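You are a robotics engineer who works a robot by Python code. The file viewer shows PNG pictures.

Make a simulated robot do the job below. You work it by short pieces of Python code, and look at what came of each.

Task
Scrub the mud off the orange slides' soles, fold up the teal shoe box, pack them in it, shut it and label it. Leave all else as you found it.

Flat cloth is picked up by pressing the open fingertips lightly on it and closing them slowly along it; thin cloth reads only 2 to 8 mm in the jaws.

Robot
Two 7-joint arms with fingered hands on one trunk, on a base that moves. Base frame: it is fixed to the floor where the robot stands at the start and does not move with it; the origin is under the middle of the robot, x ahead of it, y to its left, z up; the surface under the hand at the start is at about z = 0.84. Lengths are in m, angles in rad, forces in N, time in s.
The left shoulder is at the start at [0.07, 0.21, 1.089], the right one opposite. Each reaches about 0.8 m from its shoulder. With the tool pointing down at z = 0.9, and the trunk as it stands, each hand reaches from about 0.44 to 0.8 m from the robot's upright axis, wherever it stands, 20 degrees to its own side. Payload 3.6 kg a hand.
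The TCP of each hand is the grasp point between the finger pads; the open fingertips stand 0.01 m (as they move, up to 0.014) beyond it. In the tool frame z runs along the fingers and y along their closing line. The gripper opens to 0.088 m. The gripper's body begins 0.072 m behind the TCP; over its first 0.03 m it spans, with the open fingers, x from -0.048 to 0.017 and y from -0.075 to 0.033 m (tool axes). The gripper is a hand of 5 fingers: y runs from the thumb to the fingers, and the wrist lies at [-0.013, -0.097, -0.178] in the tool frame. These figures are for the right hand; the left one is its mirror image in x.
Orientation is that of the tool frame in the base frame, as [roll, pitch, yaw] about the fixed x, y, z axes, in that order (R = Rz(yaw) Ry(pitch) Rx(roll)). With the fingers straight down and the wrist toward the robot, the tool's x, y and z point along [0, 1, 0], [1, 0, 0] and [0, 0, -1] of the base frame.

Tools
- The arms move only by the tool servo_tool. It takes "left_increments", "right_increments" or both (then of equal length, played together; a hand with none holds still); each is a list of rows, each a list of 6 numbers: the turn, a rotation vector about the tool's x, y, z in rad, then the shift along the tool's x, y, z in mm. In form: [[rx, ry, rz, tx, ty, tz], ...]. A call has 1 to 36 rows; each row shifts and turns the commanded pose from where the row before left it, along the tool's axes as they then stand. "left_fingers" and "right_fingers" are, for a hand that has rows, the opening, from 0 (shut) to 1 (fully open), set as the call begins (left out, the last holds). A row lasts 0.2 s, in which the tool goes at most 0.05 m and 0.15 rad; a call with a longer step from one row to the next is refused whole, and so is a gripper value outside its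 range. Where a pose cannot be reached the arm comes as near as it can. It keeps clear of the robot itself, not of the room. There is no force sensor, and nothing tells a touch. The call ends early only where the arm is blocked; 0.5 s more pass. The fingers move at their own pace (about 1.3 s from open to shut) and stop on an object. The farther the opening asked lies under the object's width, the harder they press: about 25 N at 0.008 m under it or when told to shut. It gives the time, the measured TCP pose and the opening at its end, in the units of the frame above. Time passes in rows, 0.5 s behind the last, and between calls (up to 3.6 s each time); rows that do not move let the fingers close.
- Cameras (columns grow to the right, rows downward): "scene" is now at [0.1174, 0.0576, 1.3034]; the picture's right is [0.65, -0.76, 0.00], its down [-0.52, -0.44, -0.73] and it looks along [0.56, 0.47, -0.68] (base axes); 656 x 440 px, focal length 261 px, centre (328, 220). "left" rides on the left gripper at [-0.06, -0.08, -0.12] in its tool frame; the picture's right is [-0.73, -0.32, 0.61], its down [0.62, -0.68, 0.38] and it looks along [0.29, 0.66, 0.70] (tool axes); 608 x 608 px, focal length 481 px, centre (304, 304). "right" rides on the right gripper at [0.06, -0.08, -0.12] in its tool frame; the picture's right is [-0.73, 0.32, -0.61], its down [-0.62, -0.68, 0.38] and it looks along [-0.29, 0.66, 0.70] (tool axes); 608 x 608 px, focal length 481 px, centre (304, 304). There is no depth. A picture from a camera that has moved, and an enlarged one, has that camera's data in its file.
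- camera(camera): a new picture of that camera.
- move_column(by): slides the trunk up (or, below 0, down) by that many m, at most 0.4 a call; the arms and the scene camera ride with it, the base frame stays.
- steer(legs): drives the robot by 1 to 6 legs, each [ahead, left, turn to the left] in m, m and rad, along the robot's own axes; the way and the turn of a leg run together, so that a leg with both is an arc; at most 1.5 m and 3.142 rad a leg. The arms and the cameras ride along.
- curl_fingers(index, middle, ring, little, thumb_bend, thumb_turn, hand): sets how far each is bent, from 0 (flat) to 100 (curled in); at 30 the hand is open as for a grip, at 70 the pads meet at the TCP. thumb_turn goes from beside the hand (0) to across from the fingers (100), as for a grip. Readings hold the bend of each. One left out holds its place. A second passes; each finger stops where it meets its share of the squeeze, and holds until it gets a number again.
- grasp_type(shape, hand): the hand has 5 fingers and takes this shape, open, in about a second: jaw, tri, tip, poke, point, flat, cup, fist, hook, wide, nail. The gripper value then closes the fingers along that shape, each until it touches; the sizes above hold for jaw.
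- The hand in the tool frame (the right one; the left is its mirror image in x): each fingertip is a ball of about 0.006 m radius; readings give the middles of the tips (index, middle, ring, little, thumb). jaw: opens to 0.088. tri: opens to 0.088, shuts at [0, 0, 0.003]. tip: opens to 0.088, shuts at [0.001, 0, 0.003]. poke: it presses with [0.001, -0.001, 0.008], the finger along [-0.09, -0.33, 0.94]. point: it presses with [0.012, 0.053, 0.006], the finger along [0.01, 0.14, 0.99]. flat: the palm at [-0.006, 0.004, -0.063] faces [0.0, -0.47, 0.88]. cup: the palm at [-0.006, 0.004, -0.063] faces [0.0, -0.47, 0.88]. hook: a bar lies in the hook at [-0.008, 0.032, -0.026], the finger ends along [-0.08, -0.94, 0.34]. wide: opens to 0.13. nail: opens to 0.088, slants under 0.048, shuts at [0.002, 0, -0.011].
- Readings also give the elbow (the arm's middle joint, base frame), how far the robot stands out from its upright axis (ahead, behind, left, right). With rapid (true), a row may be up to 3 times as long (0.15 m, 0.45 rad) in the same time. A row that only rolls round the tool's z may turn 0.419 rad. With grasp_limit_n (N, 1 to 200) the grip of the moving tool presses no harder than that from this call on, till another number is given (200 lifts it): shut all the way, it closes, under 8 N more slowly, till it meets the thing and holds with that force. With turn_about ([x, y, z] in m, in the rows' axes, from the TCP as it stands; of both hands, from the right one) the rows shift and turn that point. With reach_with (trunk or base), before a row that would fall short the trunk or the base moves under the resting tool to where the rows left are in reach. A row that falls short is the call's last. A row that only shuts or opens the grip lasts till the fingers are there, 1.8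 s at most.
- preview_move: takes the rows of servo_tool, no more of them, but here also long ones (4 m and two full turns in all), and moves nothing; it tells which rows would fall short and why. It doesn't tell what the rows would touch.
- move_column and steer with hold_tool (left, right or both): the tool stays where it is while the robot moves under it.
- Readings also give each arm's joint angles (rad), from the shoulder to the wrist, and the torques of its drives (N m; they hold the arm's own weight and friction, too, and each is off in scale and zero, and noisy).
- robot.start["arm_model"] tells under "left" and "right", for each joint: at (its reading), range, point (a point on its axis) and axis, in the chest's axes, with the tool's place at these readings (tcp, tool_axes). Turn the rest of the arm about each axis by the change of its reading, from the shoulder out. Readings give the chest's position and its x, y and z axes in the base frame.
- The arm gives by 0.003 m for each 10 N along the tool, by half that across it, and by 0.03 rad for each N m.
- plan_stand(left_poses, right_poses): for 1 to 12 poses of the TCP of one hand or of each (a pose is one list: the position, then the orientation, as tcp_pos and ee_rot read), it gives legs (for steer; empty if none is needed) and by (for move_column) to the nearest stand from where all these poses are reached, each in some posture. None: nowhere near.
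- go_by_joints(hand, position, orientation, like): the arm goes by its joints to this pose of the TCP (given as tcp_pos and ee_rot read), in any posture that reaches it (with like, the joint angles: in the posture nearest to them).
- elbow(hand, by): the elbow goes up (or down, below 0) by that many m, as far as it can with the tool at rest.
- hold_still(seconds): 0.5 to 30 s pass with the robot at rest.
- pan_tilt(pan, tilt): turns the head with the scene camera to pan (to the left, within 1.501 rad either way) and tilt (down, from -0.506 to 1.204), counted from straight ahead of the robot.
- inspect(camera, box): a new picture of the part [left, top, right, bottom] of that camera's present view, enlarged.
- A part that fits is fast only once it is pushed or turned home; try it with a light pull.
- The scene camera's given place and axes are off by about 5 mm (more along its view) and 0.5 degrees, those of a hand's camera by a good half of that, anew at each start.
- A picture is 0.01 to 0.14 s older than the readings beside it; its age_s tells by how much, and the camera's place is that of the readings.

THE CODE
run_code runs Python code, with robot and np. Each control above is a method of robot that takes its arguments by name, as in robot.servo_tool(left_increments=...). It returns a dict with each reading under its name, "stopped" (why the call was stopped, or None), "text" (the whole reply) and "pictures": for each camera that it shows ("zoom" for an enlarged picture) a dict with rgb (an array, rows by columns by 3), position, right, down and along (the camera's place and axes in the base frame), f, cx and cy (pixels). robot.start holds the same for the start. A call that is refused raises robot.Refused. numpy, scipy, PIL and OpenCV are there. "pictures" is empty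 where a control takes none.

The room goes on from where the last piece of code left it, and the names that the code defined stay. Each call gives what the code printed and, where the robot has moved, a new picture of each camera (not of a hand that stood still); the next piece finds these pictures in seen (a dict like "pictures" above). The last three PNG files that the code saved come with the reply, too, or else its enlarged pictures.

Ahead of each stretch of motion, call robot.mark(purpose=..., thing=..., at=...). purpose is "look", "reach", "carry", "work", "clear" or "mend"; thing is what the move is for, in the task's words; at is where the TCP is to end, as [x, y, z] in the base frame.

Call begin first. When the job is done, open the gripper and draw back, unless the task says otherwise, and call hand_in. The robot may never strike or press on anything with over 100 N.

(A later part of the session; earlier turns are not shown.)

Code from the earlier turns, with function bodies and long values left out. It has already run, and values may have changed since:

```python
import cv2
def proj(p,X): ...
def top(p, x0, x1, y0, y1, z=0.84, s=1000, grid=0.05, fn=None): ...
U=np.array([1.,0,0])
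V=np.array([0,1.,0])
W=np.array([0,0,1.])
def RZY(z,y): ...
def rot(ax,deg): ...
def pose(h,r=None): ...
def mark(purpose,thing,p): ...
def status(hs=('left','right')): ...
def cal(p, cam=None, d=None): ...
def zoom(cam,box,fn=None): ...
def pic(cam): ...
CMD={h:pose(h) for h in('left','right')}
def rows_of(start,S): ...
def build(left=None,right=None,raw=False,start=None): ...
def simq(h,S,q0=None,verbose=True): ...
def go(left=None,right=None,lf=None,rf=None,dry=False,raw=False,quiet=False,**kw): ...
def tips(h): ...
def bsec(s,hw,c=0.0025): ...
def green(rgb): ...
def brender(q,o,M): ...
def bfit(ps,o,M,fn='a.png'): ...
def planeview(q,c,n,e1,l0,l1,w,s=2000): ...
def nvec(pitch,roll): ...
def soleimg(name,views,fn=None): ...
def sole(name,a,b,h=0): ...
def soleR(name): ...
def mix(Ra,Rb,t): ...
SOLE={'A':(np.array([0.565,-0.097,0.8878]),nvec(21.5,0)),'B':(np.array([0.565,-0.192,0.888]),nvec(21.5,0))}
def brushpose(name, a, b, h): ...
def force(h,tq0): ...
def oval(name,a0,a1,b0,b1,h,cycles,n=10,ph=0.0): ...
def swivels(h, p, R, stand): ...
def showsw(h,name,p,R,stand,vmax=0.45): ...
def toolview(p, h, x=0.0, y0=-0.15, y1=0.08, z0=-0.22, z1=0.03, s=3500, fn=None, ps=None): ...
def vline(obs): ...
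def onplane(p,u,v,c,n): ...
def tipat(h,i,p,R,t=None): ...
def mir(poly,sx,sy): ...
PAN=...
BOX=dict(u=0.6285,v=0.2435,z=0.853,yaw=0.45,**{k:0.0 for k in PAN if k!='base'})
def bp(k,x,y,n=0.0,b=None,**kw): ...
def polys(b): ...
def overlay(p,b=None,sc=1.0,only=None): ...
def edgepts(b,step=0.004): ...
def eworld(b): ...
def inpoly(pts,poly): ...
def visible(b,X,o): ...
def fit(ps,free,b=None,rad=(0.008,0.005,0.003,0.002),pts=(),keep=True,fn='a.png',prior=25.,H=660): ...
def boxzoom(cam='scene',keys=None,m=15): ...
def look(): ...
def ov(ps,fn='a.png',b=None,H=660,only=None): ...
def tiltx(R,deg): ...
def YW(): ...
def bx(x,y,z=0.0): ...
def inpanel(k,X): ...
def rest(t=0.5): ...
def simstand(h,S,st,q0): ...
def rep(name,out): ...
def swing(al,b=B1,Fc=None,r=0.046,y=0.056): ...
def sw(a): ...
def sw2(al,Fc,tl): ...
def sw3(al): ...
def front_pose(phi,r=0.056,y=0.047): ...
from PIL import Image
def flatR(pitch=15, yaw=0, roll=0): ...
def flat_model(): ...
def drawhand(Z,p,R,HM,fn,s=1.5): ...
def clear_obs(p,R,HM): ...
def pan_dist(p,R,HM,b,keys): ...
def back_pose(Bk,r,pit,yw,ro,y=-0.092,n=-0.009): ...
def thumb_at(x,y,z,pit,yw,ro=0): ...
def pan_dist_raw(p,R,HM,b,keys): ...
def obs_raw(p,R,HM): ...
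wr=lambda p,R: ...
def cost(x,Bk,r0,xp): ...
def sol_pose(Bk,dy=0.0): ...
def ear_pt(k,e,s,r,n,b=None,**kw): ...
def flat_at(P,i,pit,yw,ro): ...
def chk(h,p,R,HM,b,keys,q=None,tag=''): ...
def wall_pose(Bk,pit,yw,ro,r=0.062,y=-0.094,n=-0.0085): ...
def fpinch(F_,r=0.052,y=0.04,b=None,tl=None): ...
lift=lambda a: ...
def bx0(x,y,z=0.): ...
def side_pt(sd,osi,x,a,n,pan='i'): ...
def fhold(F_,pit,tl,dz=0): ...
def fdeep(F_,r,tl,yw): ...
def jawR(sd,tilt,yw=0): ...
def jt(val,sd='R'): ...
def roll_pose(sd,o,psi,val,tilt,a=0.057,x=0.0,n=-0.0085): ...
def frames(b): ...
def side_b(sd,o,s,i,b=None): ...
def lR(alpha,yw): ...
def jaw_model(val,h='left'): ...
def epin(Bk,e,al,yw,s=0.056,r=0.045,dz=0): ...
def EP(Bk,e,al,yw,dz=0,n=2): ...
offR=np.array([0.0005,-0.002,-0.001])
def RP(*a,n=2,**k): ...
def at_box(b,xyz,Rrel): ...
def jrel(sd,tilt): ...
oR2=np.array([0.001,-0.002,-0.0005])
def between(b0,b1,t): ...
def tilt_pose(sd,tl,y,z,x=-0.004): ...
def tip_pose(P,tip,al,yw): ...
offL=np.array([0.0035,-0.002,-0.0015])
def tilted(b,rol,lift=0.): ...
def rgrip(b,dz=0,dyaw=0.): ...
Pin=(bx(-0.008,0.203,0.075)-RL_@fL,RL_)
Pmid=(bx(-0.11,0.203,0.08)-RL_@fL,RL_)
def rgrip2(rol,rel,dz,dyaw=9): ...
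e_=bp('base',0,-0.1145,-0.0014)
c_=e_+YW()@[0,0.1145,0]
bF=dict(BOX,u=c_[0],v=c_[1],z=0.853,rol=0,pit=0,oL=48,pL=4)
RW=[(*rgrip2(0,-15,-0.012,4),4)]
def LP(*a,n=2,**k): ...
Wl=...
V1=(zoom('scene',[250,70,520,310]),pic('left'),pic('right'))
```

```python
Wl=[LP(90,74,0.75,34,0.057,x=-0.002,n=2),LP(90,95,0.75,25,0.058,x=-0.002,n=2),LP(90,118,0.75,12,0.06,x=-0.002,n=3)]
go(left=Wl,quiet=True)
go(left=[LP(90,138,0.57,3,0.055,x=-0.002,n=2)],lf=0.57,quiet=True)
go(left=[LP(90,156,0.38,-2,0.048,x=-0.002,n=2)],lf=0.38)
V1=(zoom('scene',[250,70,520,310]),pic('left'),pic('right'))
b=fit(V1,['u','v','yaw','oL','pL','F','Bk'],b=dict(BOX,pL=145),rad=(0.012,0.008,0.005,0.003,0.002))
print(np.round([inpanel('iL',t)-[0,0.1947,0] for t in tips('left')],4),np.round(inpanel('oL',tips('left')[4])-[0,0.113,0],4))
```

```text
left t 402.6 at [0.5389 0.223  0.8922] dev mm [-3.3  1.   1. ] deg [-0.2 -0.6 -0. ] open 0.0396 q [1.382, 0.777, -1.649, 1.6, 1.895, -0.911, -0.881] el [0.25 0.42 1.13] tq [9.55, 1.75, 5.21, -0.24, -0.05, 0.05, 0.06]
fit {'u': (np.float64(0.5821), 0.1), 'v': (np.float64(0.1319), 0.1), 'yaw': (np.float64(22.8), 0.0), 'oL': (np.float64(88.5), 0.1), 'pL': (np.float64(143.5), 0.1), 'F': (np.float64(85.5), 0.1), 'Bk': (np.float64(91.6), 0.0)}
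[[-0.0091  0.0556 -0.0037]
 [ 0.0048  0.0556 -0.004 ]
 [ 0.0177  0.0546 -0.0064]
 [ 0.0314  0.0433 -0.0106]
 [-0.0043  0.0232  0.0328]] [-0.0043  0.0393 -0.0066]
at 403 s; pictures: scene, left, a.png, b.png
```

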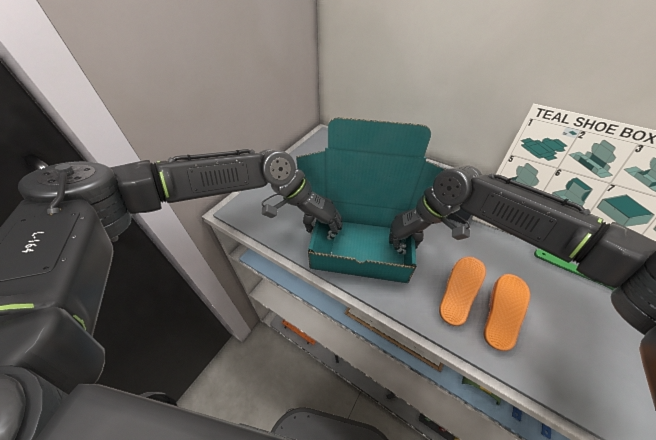

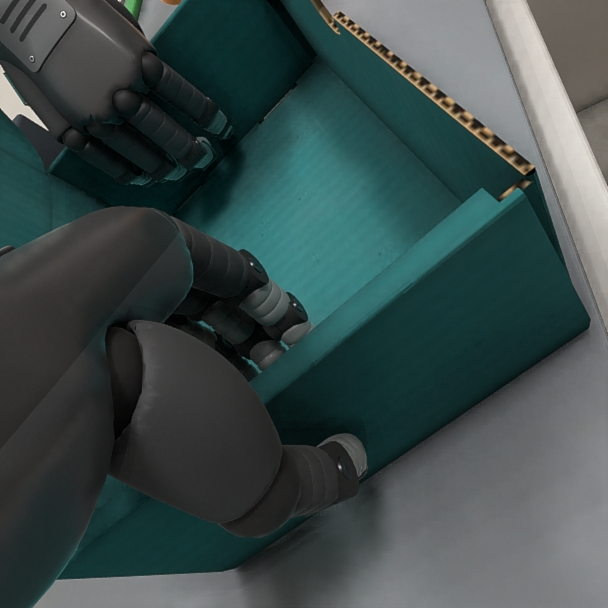

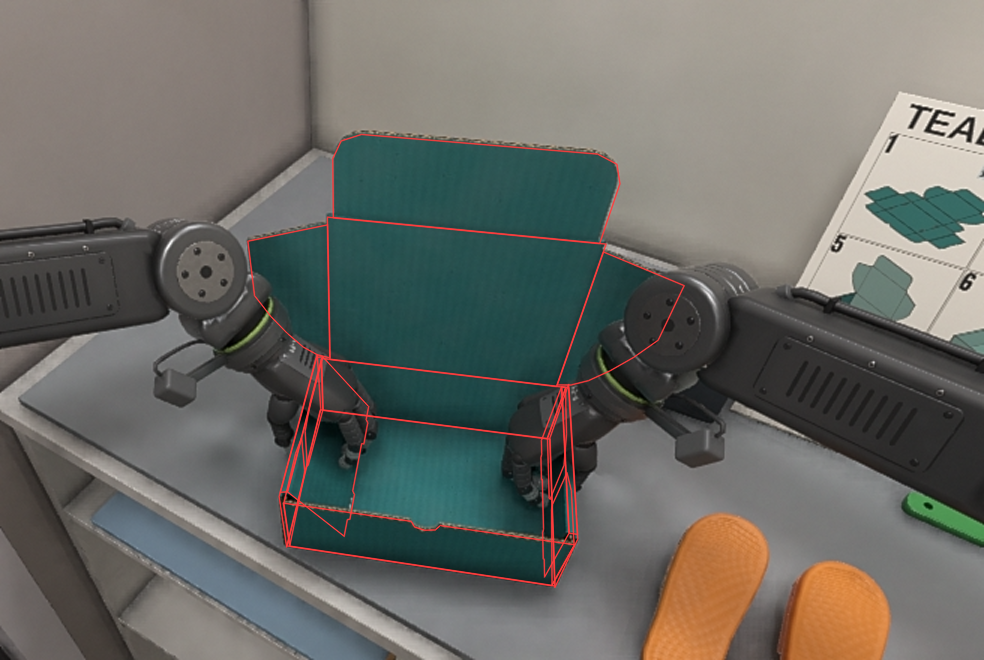

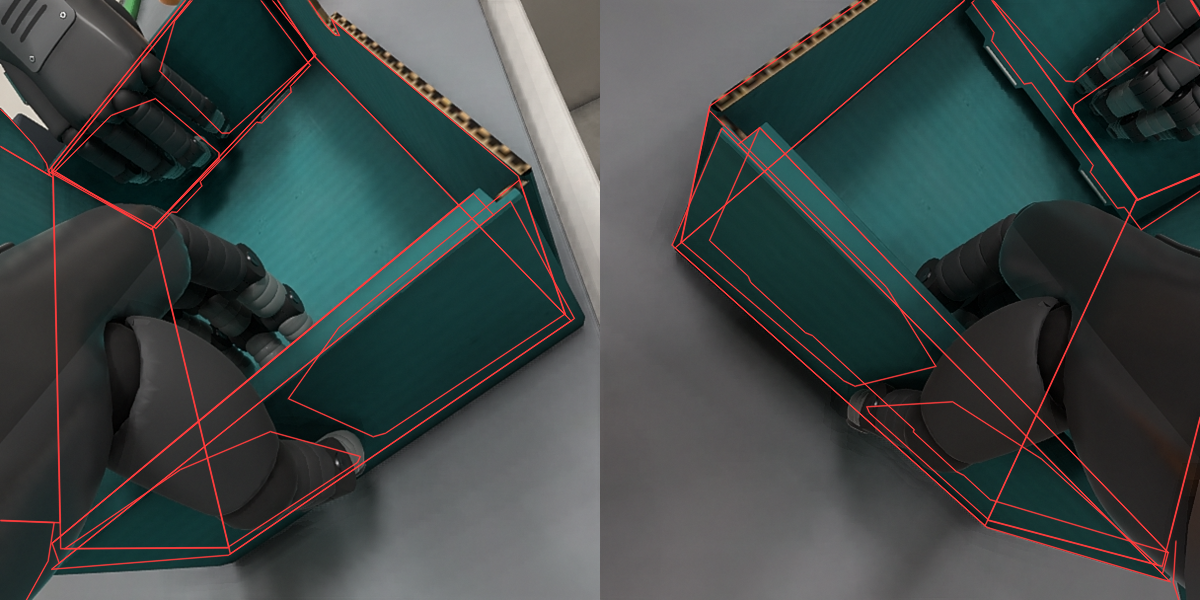

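```python
go(left=[(*tilt_pose('L',-6,0.1085,0.041,x=-0.002),2)],lf=0.18,quiet=True)
Wl=[(*tilt_pose('L',-13,0.1135,0.0395,x=-0.002),3),(*tilt_pose('L',-23,0.1195,0.037,x=-0.002),3),(None,None,4)]
mark('work','teal shoe box: left inner wall into its slots',Wl[1][0])
r=go(left=Wl,lf=0.0)
print(r['left_fingertips'],np.round([inpanel('base',t) for t in tips('left')],4))
Z1=zoom('right',[300,0,608,260]);Z2=zoom('scene',[300,205,370,280])
Image.fromarray(np.clip(Z1['rgb'].astype(float)*1.8,0,255).astype(np.uint8)).save('a.png');Image.fromarray(np.clip(Z2['rgb'].astype(float)*1.8,0,255).astype(np.uint8)).save('b.png')
```

```text
left t 407.1 at [0.5335 0.2381 0.894 ] dev mm [-3.8 -1.2  6.2] deg [-0.4 -0.7  0.2] open 0.0164 q [1.524, 0.637, -1.798, 1.58, 1.677, -1.098, -0.62] el [0.29 0.4  1.17] tq [8.08, 3.19, 1.9, -2.09, -0.69, -1.57, -0.03]
[[-0.0059, 0.0137, 0.0022], [0.0078, 0.0149, 0.0017], [0.0228, 0.0151, -0.0008], [0.0358, 0.0125, -0.0101], [-0.0001, -0.0038, 0.0001]] [[-0.0094  0.1048  0.0344]
 [ 0.0043  0.1035  0.0345]
 [ 0.0193  0.1025  0.0369]
 [ 0.0322  0.1014  0.0466]
 [-0.0037  0.1202  0.0431]]
at 407 s; pictures: scene, left, a.png, b.png
```

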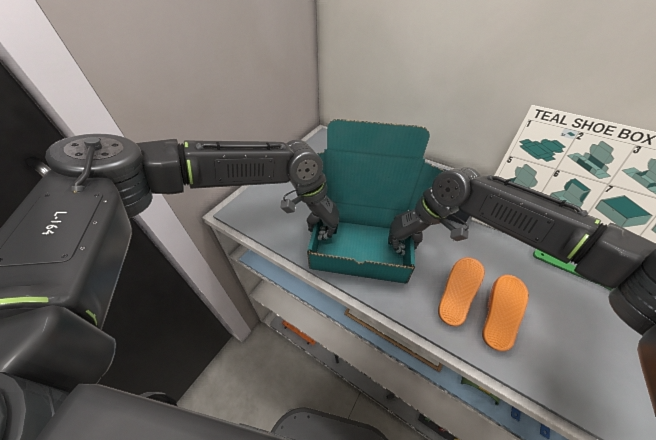

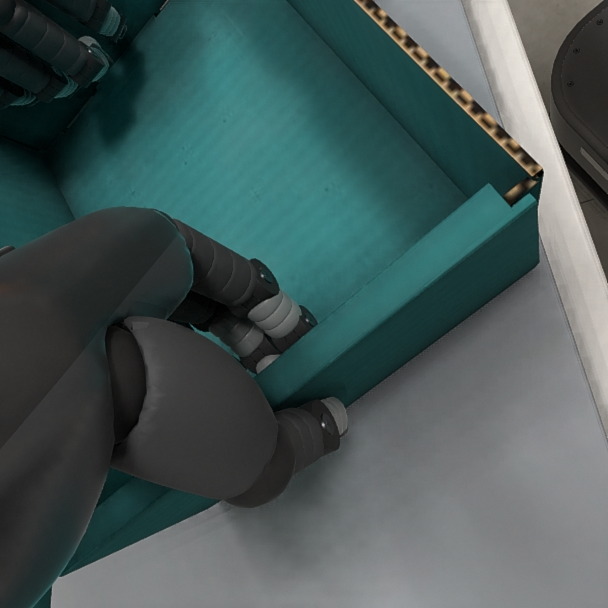

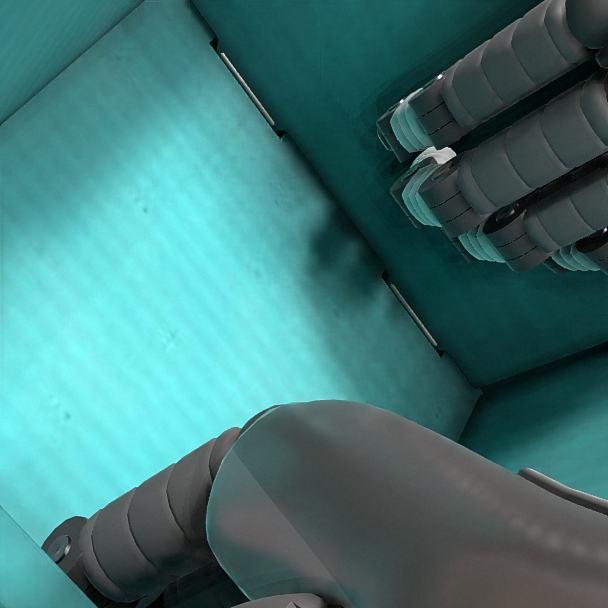

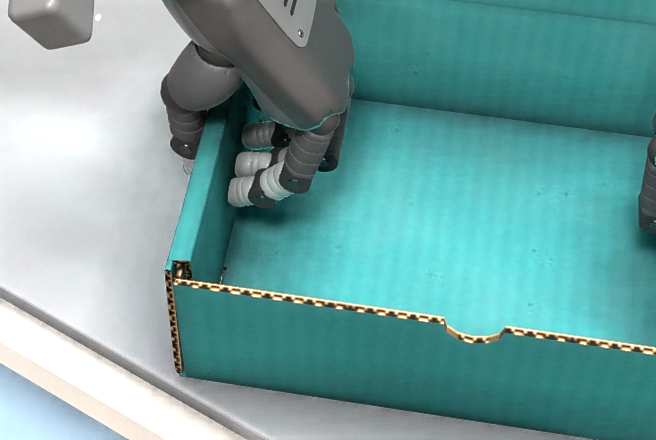

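```python
r=go(left=[(*tilt_pose('L',-14,0.114,0.030,x=-0.002),3),(None,None,2)])
Z1=zoom('right',[340,0,580,210])
Image.fromarray(np.clip(Z1['rgb'].astype(float)*1.8,0,255).astype(np.uint8)).save('a.png');print(inpanel('base',pose('left')[0]))
```

```text
left t 408.2 at [0.5348 0.2359 0.8891] dev mm [-4.6  1.7  8.3] deg [-0.  -0.8  0.2] open 0.0144 q [1.457, 0.705, -1.735, 1.587, 1.742, -1.007, -0.724] el [0.27 0.41 1.15] tq [4.9, 0.19, 2.12, 0.69, -0.13, 0.6, -0.08]
[-0.0032  0.1141  0.0368]
at 408 s; pictures: scene, left, a.png
```

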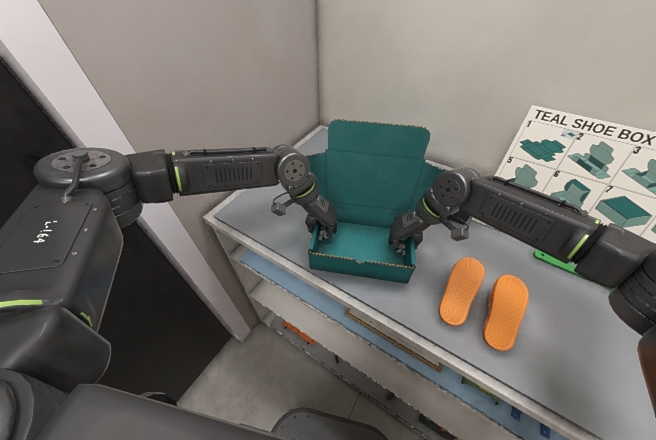

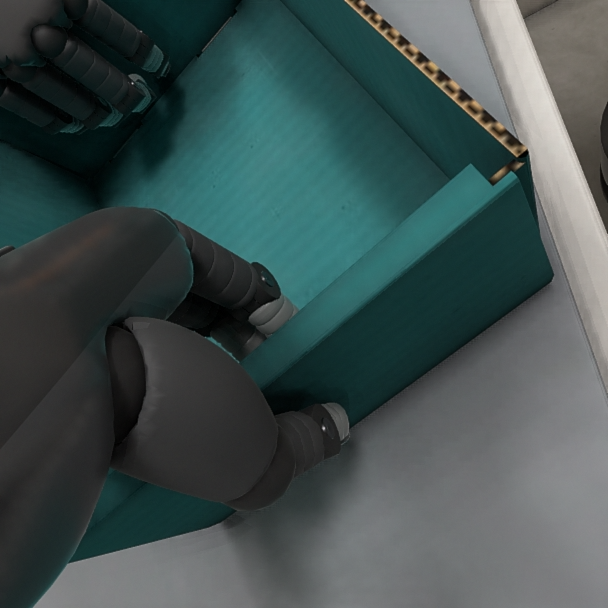

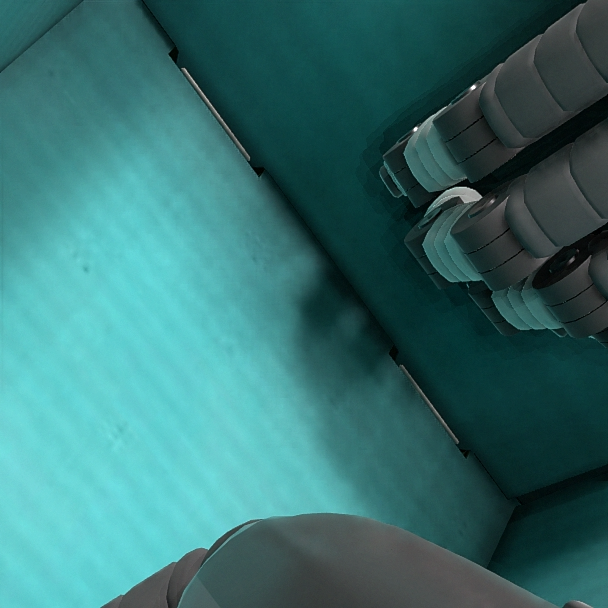

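```python
pl,Rl=CMD['left']
mark('clear','teal shoe box: left wall',bx(-0.03,0.15,0.13))
go(left=[(pl+[0,0,0.006],None,3),(bx(-0.004,0.116,0.095)+offL,jawR('L',-5),3),(bx(-0.03,0.16,0.135)+offL,jawR('L',5,15),3)],lf=0.45)
V1=(zoom('scene',[250,70,520,310]),pic('left'),pic('right'))
b=fit(V1,['u','v','yaw','oL','pL','F','Bk'],b=dict(BOX,pL=178),rad=(0.008,0.005,0.003,0.002),fn=None)
Z1=zoom('right',[340,0,580,210]);Z2=zoom('scene',[295,200,535,361])
Image.fromarray(np.clip(Z1['rgb'].astype(float)*1.8,0,255).astype(np.uint8)).save('a.png');Image.fromarray(Z2['rgb']).save('b.png')
print(SOLE)
```

```text
left t 410.7 at [0.4913 0.2679 0.9863] dev mm [-4.4  2.   0.6] deg [-0.1 -0.4  0.3] open 0.0395 q [1.503, 1.119, -1.583, 1.911, 1.913, -0.866, -0.618] el [0.15 0.46 1.17] tq [7.89, 0.91, 6.12, 0.82, 0.18, 0.48, 0.02]
fit {'u': (np.float64(0.5826), 0.1), 'v': (np.float64(0.132), 0.1), 'yaw': (np.float64(22.7), 0.0), 'oL': (np.float64(88.2), 0.1), 'pL': (np.float64(179.3), 0.3), 'F': (np.float64(88.0), 0.1), 'Bk': (np.float64(91.5), 0.0)}
{'A': (array([ 0.565 , -0.097 ,  0.8878]), array([-0.3665, -0.    ,  0.9304])), 'B': (array([ 0.565, -0.192,  0.888]), array([-0.3665, -0.    ,  0.9304]))}
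at 411 s; pictures: scene, left, a.png, b.png
```

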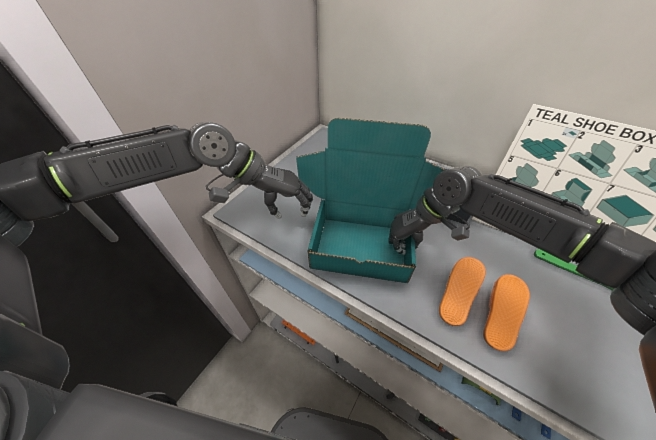

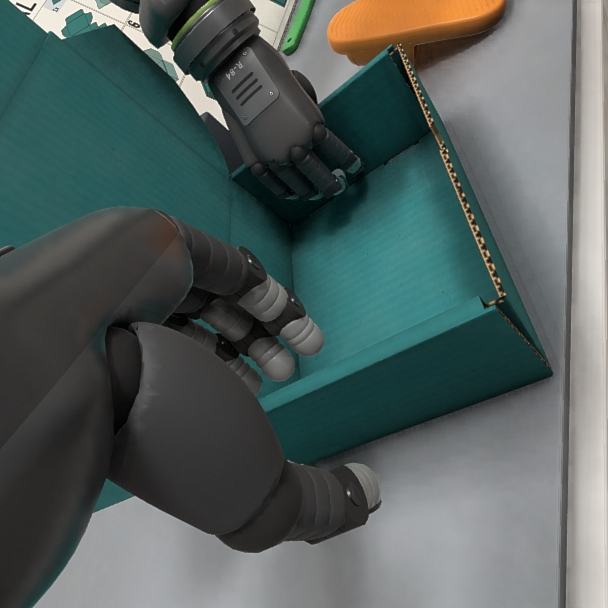

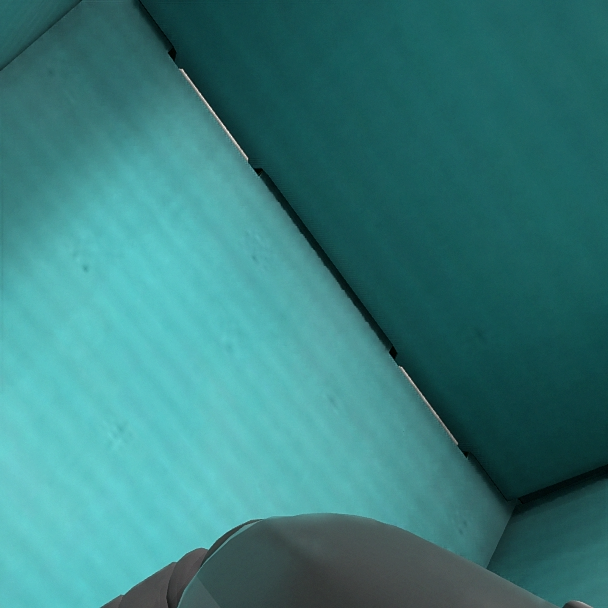

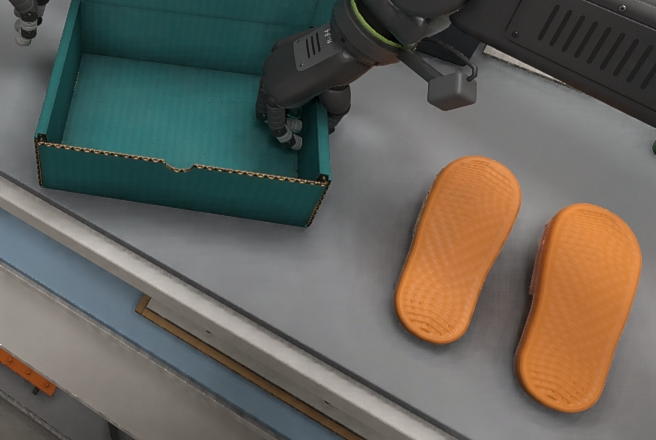

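```python
status()
p=pic('scene')
Image.fromarray(p['rgb']).resize((1312,880),Image.LANCZOS).save('a.png')
z=zoom('scene',[250,70,560,330])
Image.fromarray(z['rgb']).save('b.png')
pr=pic('right')
Image.fromarray(pr['rgb']).save('c.png')
import inspect as _i
print(BOX)
```

```text
t 410.7 base [ 0.1001 -0.0619] 20.0 chest [ 0.1013 -0.0609  1.1849] out [0.591, 0.267, 0.54, 0.412]
left p [0.4913 0.2679 0.9863] z [ 0.062 -0.07  -0.996] y [ 0.614 -0.784  0.093] open 0.0395 q [1.503, 1.119, -1.583, 1.911, 1.913, -0.866, -0.618] el [0.154 0.461 1.174] tq [7.89, 0.91, 6.12, 0.82, 0.18, 0.48, 0.02] bend [52.0, 52.0, 53.0, 52.0, 53.0, 100.0]
right p [0.6227 0.0328 0.8763] z [ 0.127 -0.209 -0.97 ] y [-0.447  0.861 -0.244] open 0.0074 q [1.323, 0.553, -1.552, 1.445, 1.672, -1.155, -0.888] el [ 0.538 -0.269  1.117] tq [6.63, 0.74, -0.71, -0.25, -1.09, 0.13, -0.06] bend [69.0, 71.0, 70.0, 70.0, 67.0, 100.0]
{'u': np.float64(0.5826392972149481), 'v': np.float64(0.13199071457015318), 'z': 0.8525, 'yaw': np.float64(22.738299810061225), 'F': np.float64(88.02775417471067), 'Bk': np.float64(91.48830651269529), 'lid': np.float64(0.17121088029531428), 'tuck': 0, 'eFL': 89, 'eBL': 89, 'dL': 0.0, 'oL': np.float64(88.15408105354155), 'sL': 0.0, 'iL': 0.0, 'eFR': 90, 'eBR': 90, 'dR': 0, 'oR': np.float64(90.16254201145115), 'sR': np.float64(-81.25751160271761), 'iR': np.float64(122.97284718491252), 'pit': 0, 'rol': np.float64(-0.10909390665174663), 'pR': 178, 'pL': np.float64(179.3154738430869)}
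at 411 s; pictures: a.png, b.png, c.png
```

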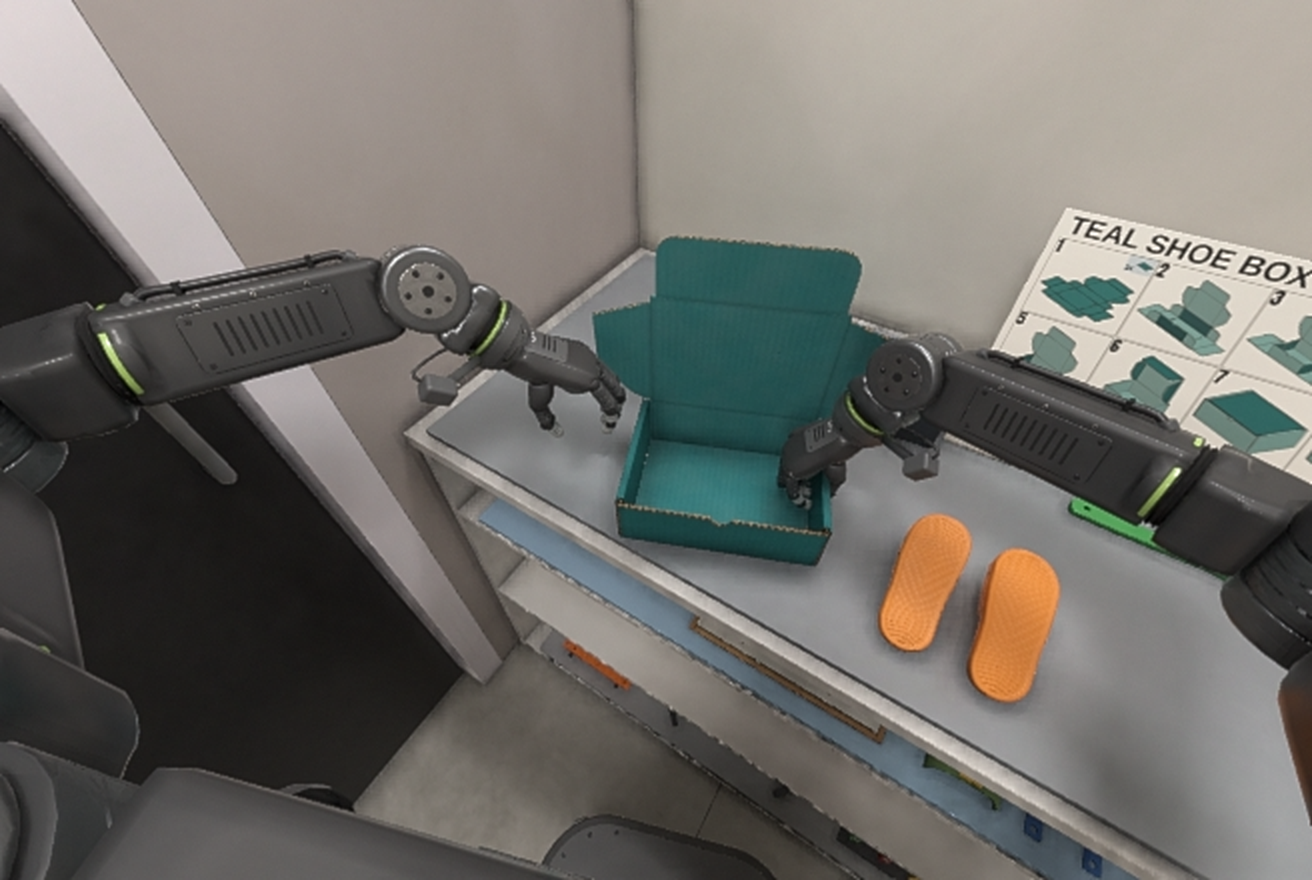

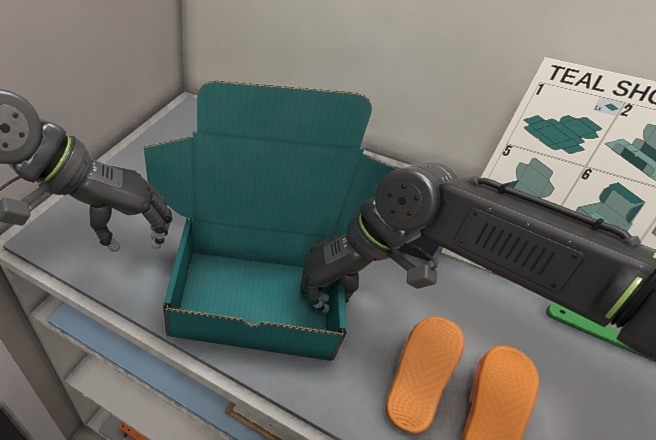

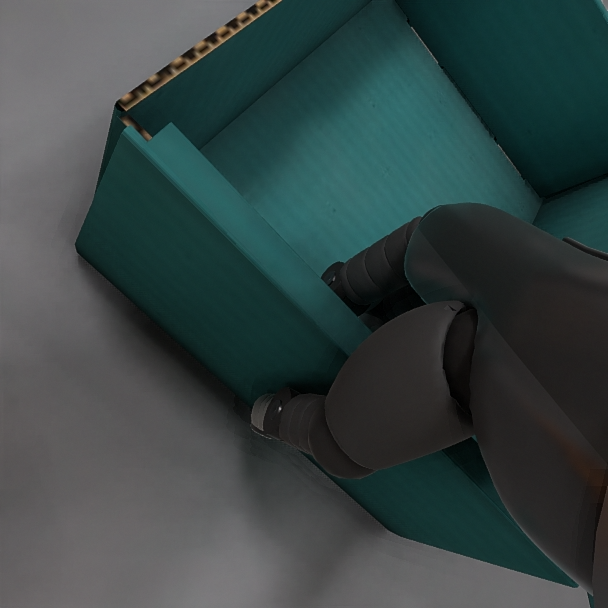

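```python
z=zoom('scene',[420,240,560,360])
im=Image.fromarray(z['rgb']).convert('RGB');from PIL import ImageDraw
d=ImageDraw.Draw(im)
c=cal(z)
for nm in 'AB':
    for a,b in [(-0.064,0),(0.085,0),(0.03,0.0295),(0.03,-0.0295),(0,0)]:
        x,y=proj(c,sole(nm,a,b))[:2]
        d.ellipse([x-2,y-2,x+2,y+2],fill='blue')
im.save('a.png')
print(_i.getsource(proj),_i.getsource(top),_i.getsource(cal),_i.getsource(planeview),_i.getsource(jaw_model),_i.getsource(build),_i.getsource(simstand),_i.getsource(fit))
print(SOLE)
z2=zoom('scene',[490,95,656,260]);Image.fromarray(z2['rgb']).save('b.png')
```

```text
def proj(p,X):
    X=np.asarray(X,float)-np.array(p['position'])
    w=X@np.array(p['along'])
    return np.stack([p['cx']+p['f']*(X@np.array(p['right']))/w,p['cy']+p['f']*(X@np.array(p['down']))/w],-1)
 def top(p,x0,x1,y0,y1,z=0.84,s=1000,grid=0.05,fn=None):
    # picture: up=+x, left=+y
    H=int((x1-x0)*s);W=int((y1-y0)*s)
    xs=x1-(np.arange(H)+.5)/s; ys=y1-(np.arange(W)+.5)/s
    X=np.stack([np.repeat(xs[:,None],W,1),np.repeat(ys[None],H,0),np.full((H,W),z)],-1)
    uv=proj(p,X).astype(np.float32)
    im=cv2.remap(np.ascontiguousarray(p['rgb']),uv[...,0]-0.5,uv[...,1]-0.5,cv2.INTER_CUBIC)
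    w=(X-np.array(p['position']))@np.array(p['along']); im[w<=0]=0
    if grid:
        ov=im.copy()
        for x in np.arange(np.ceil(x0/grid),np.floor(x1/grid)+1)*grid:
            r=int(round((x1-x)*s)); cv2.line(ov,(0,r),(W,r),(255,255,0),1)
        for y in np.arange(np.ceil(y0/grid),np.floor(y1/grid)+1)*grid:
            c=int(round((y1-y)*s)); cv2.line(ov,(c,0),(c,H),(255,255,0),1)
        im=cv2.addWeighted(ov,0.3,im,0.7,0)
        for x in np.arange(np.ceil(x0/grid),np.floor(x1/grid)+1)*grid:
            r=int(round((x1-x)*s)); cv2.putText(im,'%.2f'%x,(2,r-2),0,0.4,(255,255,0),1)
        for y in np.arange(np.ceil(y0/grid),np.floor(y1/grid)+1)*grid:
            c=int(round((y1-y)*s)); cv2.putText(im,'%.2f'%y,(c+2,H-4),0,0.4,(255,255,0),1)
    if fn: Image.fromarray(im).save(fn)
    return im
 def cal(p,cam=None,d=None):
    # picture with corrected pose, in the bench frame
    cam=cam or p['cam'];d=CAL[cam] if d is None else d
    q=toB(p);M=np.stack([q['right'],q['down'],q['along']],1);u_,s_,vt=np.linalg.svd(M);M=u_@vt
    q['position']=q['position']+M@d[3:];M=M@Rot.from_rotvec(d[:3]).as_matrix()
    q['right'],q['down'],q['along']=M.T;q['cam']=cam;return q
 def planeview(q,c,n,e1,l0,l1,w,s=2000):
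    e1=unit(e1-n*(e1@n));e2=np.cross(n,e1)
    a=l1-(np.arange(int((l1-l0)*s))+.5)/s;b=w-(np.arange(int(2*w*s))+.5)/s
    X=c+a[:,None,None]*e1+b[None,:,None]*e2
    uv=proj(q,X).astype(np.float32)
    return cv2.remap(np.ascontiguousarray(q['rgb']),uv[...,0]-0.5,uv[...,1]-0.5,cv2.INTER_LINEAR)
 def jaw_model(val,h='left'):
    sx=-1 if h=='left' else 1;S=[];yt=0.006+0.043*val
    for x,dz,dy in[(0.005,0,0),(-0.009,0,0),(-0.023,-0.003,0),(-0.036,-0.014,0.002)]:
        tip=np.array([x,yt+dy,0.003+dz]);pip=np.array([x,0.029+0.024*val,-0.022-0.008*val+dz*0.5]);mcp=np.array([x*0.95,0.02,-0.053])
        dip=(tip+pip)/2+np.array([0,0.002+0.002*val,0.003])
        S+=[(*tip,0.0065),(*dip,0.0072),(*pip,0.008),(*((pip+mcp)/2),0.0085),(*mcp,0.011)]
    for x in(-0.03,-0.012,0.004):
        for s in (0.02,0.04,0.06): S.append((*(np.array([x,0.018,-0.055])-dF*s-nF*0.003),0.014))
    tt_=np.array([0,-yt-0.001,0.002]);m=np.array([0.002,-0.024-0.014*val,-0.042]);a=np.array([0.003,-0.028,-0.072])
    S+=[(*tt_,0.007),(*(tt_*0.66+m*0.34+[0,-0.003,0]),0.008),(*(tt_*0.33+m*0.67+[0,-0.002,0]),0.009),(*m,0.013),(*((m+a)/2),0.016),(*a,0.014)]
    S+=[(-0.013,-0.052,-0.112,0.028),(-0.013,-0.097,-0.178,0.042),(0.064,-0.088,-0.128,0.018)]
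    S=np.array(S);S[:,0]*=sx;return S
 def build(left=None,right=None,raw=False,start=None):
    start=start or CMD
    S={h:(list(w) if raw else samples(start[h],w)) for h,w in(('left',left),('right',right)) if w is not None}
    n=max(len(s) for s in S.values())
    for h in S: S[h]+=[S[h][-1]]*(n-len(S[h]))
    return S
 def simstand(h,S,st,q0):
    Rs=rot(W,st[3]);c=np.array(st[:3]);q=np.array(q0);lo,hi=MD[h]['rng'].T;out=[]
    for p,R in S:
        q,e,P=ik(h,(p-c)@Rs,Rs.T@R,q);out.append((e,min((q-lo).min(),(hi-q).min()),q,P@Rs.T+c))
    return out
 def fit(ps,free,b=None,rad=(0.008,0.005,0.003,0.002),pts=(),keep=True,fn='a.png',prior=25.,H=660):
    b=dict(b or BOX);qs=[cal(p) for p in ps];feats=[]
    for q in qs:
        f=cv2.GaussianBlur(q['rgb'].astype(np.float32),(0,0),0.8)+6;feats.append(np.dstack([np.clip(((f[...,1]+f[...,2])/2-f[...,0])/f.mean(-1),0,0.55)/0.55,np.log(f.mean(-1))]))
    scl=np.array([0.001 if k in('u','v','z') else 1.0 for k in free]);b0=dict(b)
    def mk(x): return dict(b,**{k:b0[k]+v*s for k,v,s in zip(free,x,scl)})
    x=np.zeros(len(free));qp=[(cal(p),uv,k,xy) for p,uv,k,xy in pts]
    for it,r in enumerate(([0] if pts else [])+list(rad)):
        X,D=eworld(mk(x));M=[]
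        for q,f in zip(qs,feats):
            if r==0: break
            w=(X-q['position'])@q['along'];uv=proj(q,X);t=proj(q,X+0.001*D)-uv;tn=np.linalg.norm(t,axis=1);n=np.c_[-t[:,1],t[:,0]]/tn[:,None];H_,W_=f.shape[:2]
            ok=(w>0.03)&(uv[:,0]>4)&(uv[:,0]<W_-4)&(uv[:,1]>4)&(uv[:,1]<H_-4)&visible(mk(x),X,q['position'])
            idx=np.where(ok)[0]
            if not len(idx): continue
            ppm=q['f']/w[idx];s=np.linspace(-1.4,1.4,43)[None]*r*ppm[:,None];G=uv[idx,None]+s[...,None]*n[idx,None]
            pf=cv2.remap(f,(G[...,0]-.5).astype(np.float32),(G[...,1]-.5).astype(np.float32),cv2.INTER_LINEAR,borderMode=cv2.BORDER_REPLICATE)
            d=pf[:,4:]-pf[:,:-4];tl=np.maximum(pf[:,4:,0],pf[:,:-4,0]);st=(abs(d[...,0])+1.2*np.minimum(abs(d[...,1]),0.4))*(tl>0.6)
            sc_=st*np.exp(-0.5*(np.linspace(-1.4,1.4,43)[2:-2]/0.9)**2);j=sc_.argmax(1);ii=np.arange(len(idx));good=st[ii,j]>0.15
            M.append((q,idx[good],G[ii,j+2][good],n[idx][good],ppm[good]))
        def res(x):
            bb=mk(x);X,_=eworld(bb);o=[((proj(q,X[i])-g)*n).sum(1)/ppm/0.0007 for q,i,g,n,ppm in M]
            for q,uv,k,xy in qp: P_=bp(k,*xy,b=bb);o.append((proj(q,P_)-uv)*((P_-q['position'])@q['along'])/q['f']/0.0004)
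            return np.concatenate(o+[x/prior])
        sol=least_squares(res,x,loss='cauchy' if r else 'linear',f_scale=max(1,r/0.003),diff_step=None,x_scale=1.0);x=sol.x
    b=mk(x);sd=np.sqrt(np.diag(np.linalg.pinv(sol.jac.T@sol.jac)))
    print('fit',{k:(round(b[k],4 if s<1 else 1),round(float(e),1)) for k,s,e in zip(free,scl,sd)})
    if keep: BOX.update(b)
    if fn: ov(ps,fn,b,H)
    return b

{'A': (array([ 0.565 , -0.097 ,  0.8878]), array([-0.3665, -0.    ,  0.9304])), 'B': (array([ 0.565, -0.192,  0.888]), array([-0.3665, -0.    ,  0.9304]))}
at 411 s; pictures: a.png, b.png
```

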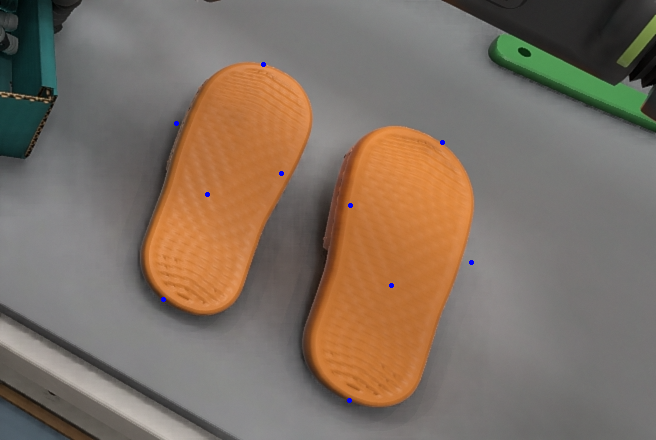

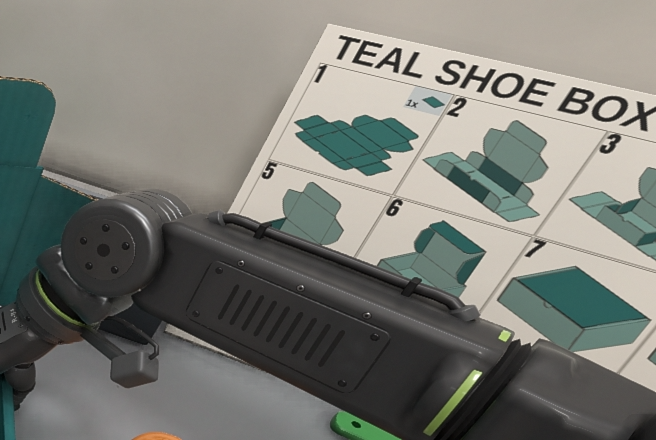

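```python
c=cal(z)
ims=[]
for nm in 'AB':
    cc,n=SOLE[nm]
    im=planeview(c,cc,n,U,-0.09,0.11,0.05,s=4000)
    f=im.astype(float);m=((f[...,0]-f[...,2])>70).astype(np.uint8)
    nl,lab=cv2.connectedComponents(m);k=lab[440,200];m=(lab==k)
    for a in np.arange(-0.06,0.09,0.01):
        r=int((0.11-a)*4000);cols=np.where(m[r])[0]
        if len(cols): print(nm,round(a,3),'b from',round(0.05-cols.max()/4000,4),'to',round(0.05-cols.min()/4000,4),'mid',round(0.05-cols.mean()/4000,4),'w',round(len(cols)/4000,4))
    rows=np.where(m.any(1))[0];print('a',0.11-rows.max()/4000,0.11-rows.min()/4000)
    im=im.copy();cv2.line(im,(200,0),(200,800),(0,0,255),1);cv2.line(im,(0,440),(400,440),(0,0,255),1);ims.append(im)
Image.fromarray(np.hstack(ims)).save('a.png')
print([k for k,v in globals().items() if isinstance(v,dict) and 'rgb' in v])
```

```text
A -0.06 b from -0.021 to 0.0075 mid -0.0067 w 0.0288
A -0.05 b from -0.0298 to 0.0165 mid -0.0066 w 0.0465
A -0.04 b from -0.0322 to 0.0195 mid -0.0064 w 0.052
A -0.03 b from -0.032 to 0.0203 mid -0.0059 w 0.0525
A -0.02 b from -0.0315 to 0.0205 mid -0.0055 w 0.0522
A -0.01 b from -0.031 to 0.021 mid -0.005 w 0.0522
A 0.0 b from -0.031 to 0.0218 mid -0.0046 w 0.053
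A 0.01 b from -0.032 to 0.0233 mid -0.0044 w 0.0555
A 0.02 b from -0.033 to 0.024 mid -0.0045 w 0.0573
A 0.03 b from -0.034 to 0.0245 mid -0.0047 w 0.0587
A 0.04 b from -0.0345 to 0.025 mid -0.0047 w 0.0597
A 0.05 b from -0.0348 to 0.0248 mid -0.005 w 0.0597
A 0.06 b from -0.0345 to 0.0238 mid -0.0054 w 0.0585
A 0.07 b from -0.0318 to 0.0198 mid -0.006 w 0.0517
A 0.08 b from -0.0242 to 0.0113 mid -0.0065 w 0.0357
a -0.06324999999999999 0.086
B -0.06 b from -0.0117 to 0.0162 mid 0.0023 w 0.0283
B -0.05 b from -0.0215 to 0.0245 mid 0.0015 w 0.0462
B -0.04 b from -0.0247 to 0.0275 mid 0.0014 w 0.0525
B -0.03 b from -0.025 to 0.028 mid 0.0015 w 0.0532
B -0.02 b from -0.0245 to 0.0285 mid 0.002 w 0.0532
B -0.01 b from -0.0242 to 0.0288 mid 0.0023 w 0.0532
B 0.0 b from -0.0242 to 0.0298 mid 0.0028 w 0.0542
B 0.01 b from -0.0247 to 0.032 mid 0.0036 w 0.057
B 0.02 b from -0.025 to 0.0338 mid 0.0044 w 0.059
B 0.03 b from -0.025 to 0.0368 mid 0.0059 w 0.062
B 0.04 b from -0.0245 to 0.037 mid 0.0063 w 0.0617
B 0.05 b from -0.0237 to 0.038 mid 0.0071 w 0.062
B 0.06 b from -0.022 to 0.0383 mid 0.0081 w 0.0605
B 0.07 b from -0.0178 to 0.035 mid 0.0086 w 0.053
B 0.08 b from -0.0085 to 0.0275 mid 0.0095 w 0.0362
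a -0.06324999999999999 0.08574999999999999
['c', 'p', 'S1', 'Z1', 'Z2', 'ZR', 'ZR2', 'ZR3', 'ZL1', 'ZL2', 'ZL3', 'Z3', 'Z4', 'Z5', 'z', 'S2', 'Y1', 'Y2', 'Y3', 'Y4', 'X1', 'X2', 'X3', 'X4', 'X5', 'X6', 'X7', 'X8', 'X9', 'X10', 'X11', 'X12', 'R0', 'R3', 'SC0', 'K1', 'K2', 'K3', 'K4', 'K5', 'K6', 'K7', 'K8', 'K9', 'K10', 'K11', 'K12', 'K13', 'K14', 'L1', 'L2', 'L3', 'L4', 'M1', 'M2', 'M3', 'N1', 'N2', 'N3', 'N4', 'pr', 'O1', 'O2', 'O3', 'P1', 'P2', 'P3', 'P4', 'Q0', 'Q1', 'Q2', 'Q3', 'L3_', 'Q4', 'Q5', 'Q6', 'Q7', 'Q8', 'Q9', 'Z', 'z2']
at 411 s; pictures: a.png
```

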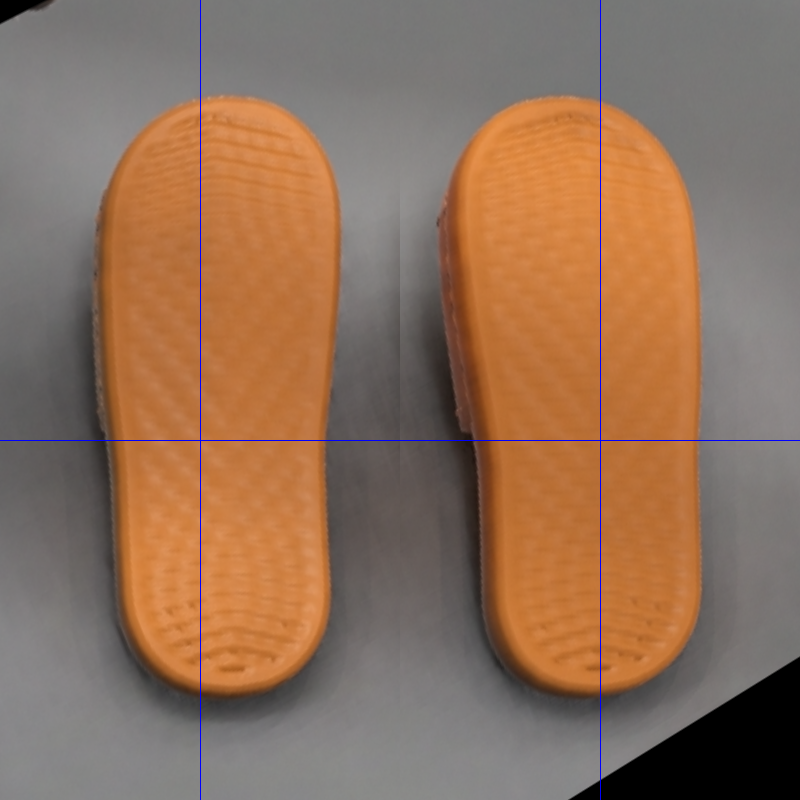

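```python
def slideR(yaw,pitch=12,tilt=0): return rot(W,yaw)@rot(V,-pitch)@rot(U,tilt)@RZY(-W,V)
print(slideR(0).round(2))
GA=(sole('A',0.018,-0.0047,-0.008),0.5);GB=(sole('B',0.018,0.003,-0.008),3.5)
th=-12
def place(G,x,y):
    p=bx(x,y,0);p[2]=G[0][2]+0.003;return p,BOX['yaw']+th
PA=place(GA,0.011,0.041);PB=place(GB,0.011,-0.049)
keys=['F','Bk','lid','tuck','dL','dR','oL','oR','iL','iR']
print(list(PAN.keys()))
bb=dict(BOX);
for tl in (0,6):
  for tag,(p,yw) in (('GA',GA),('GB',GB),('PA',PA),('PB',PB)):
    for dz in (0,0.095):
        chk('right',p+[0,0,dz],slideR(yw,12,tl),jaw_model(0.8,'right'),bb,keys,tag=f'{tag} {tl} {dz} {p.round(3)}')
print(CMD['right'][0],offR,oR2)
```

```text
[[-0.98  0.    0.21]
 [ 0.    1.    0.  ]
 [-0.21  0.   -0.98]]
['base', 'F', 'Bk', 'lid', 'tuck', 'eFL', 'eBL', 'dL', 'oL', 'sL', 'iL', 'eFR', 'eBR', 'dR', 'oR', 'sR', 'iR']
GA 0 0 [ 0.585 -0.102  0.887] 0.0 [ 1.18  1.23 -1.55  2.1   1.34 -0.67 -0.43] el [ 0.45 -0.46  1.14] {'mat': 0.025, 'sl2': -0.008, 'sl3': -0.003} {}
GA 0 0.095 [ 0.585 -0.102  0.887] 0.0001 [ 1.37  1.28 -1.44  2.19  1.53 -0.88 -0.41] el [ 0.44 -0.47  1.17] {} {}
GB 0 0 [ 0.585 -0.189  0.887] 0.0 [ 1.13  1.47 -1.52  2.08  1.71 -0.65 -0.94] el [ 0.39 -0.5   1.16] {'mat': 0.025, 'sl1': 0.029, 'sl2': -0.007, 'sl3': -0.008} {}
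GB 0 0.095 [ 0.585 -0.189  0.887] 0.0 [ 1.33  1.54 -1.42  2.16  1.82 -0.89 -0.85] el [ 0.38 -0.51  1.18] {} {}
PA 0 0 [0.577 0.174 0.89 ] 0.0 [ 1.31  0.35 -1.59  1.53  1.28 -0.78 -0.26] el [ 0.53 -0.21  1.11] {'mat': 0.028} {'Bk': (0.018, 16), 'lid': (0.019, 16), 'oL': (0.016, 2), 'iL': (0.009, 2)}
PA 0 0.095 [0.577 0.174 0.89 ] 0.0 [ 1.47  0.38 -1.51  1.61  1.41 -0.93 -0.23] el [ 0.54 -0.22  1.16] {} {'lid': (0.015, 16)}
PB 0 0 [0.612 0.091 0.89 ] 0.0 [ 1.28  0.6  -1.54  1.65  1.39 -0.78 -0.45] el [ 0.53 -0.29  1.11] {'mat': 0.028} {'Bk': (0.018, 16), 'lid': (0.019, 16), 'oR': (0.014, 30), 'iR': (0.007, 30)}
PB 0 0.095 [0.612 0.091 0.89 ] 0.0 [ 1.44  0.62 -1.47  1.72  1.51 -0.94 -0.4 ] el [ 0.54 -0.29  1.15] {} {'lid': (0.015, 16)}
GA 6 0 [ 0.585 -0.102  0.887] 0.0001 [ 1.11  1.27 -1.51  2.08  1.48 -0.56 -0.6 ] el [ 0.44 -0.47  1.13] {'mat': 0.022, 'sl2': -0.008, 'sl3': -0.003} {}
GA 6 0.095 [ 0.585 -0.102  0.887] 0.0002 [ 1.3   1.33 -1.41  2.18  1.63 -0.77 -0.54] el [ 0.43 -0.48  1.16] {} {}
GB 6 0 [ 0.585 -0.189  0.887] 0.0 [ 1.06  1.49 -1.48  2.04  1.95 -0.59 -1.19] el [ 0.39 -0.51  1.16] {'mat': 0.022, 'sl2': -0.007, 'sl3': -0.007} {}
GB 6 0.095 [ 0.585 -0.189  0.887] 0.0002 [ 1.26  1.57 -1.39  2.13  1.98 -0.82 -1.02] el [ 0.37 -0.52  1.18] {} {}
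PA 6 0 [0.577 0.174 0.89 ] 0.0 [ 1.26  0.4  -1.55  1.56  1.31 -0.69 -0.34] el [ 0.53 -0.23  1.09] {'mat': 0.025} {'Bk': (0.019, 16), 'lid': (0.019, 16), 'oL': (0.018, 1), 'iL': (0.012, 1)}
PA 6 0.095 [0.577 0.174 0.89 ] 0.0 [ 1.42  0.43 -1.48  1.64  1.42 -0.83 -0.28] el [ 0.54 -0.23  1.14] {} {'lid': (0.016, 16)}
PB 6 0 [0.612 0.091 0.89 ] 0.0001 [ 1.22  0.64 -1.49  1.65  1.47 -0.7  -0.57] el [ 0.53 -0.3   1.1 ] {'mat': 0.025} {'Bk': (0.019, 16), 'lid': (0.019, 16), 'oR': (0.013, 30), 'iR': (0.005, 30)}
PB 6 0.095 [0.612 0.091 0.89 ] 0.0 [ 1.38  0.67 -1.43  1.74  1.56 -0.86 -0.48] el [ 0.53 -0.31  1.14] {} {'lid': (0.016, 16)}
[0.623  0.0273 0.8675] [ 0.0005 -0.002  -0.001 ] [ 0.001  -0.002  -0.0005]
at 411 s; pictures: none, as the robot has not moved
```

```python
p0,R0=CMD['right']
RA=slideR(GA[1],12,2)
up=np.array([0.612,0.018,0.962])
mark('clear','teal shoe box',up)
go(right=[(p0+[0,0,0.011],R0,3),(p0+[-0.002,-0.002,0.04],mix(R0,RA,0.1),2),(up,mix(R0,RA,0.35),2)],rf=0.8)
gA=GA[0]+oR2
mark('reach','orange slide (left one)',gA)
go(right=[(np.array([0.596,-0.05,0.968]),mix(R0,RA,0.75),3),(gA+[-0.004,0.002,0.058],RA,3),(gA+[-0.002,0,0.02],RA,2),(gA,RA,2)])
pr=pic('right');Image.fromarray(pr['rgb']).save('a.png')
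z=zoom('scene',[290,150,560,350]);Image.fromarray(z['rgb']).save('b.png')
```

```text
right t 412.7 at [0.613  0.0201 0.9602] dev mm [ 1.   2.1 -1.8] deg [ 0.5 -0.1  0.3] open 0.0718 q [1.419, 0.724, -1.473, 1.724, 1.649, -1.129, -0.62] el [ 0.53 -0.32  1.15] tq [13.17, -0.27, 5.37, 0.83, 0.27, 0.27, 0.01]
right t 415.2 at [ 0.5859 -0.1018  0.886 ] dev mm [ 0.2  1.9 -0.5] deg [ 0.3 -0.1  0.3] open 0.0718 q [1.154, 1.246, -1.538, 2.094, 1.382, -0.618, -0.497] el [ 0.44 -0.46  1.14] tq [7.8, 2.37, 4.32, 1.25, 0.09, 0.56, 0.05]
at 415 s; pictures: scene, right, a.png, b.png
```

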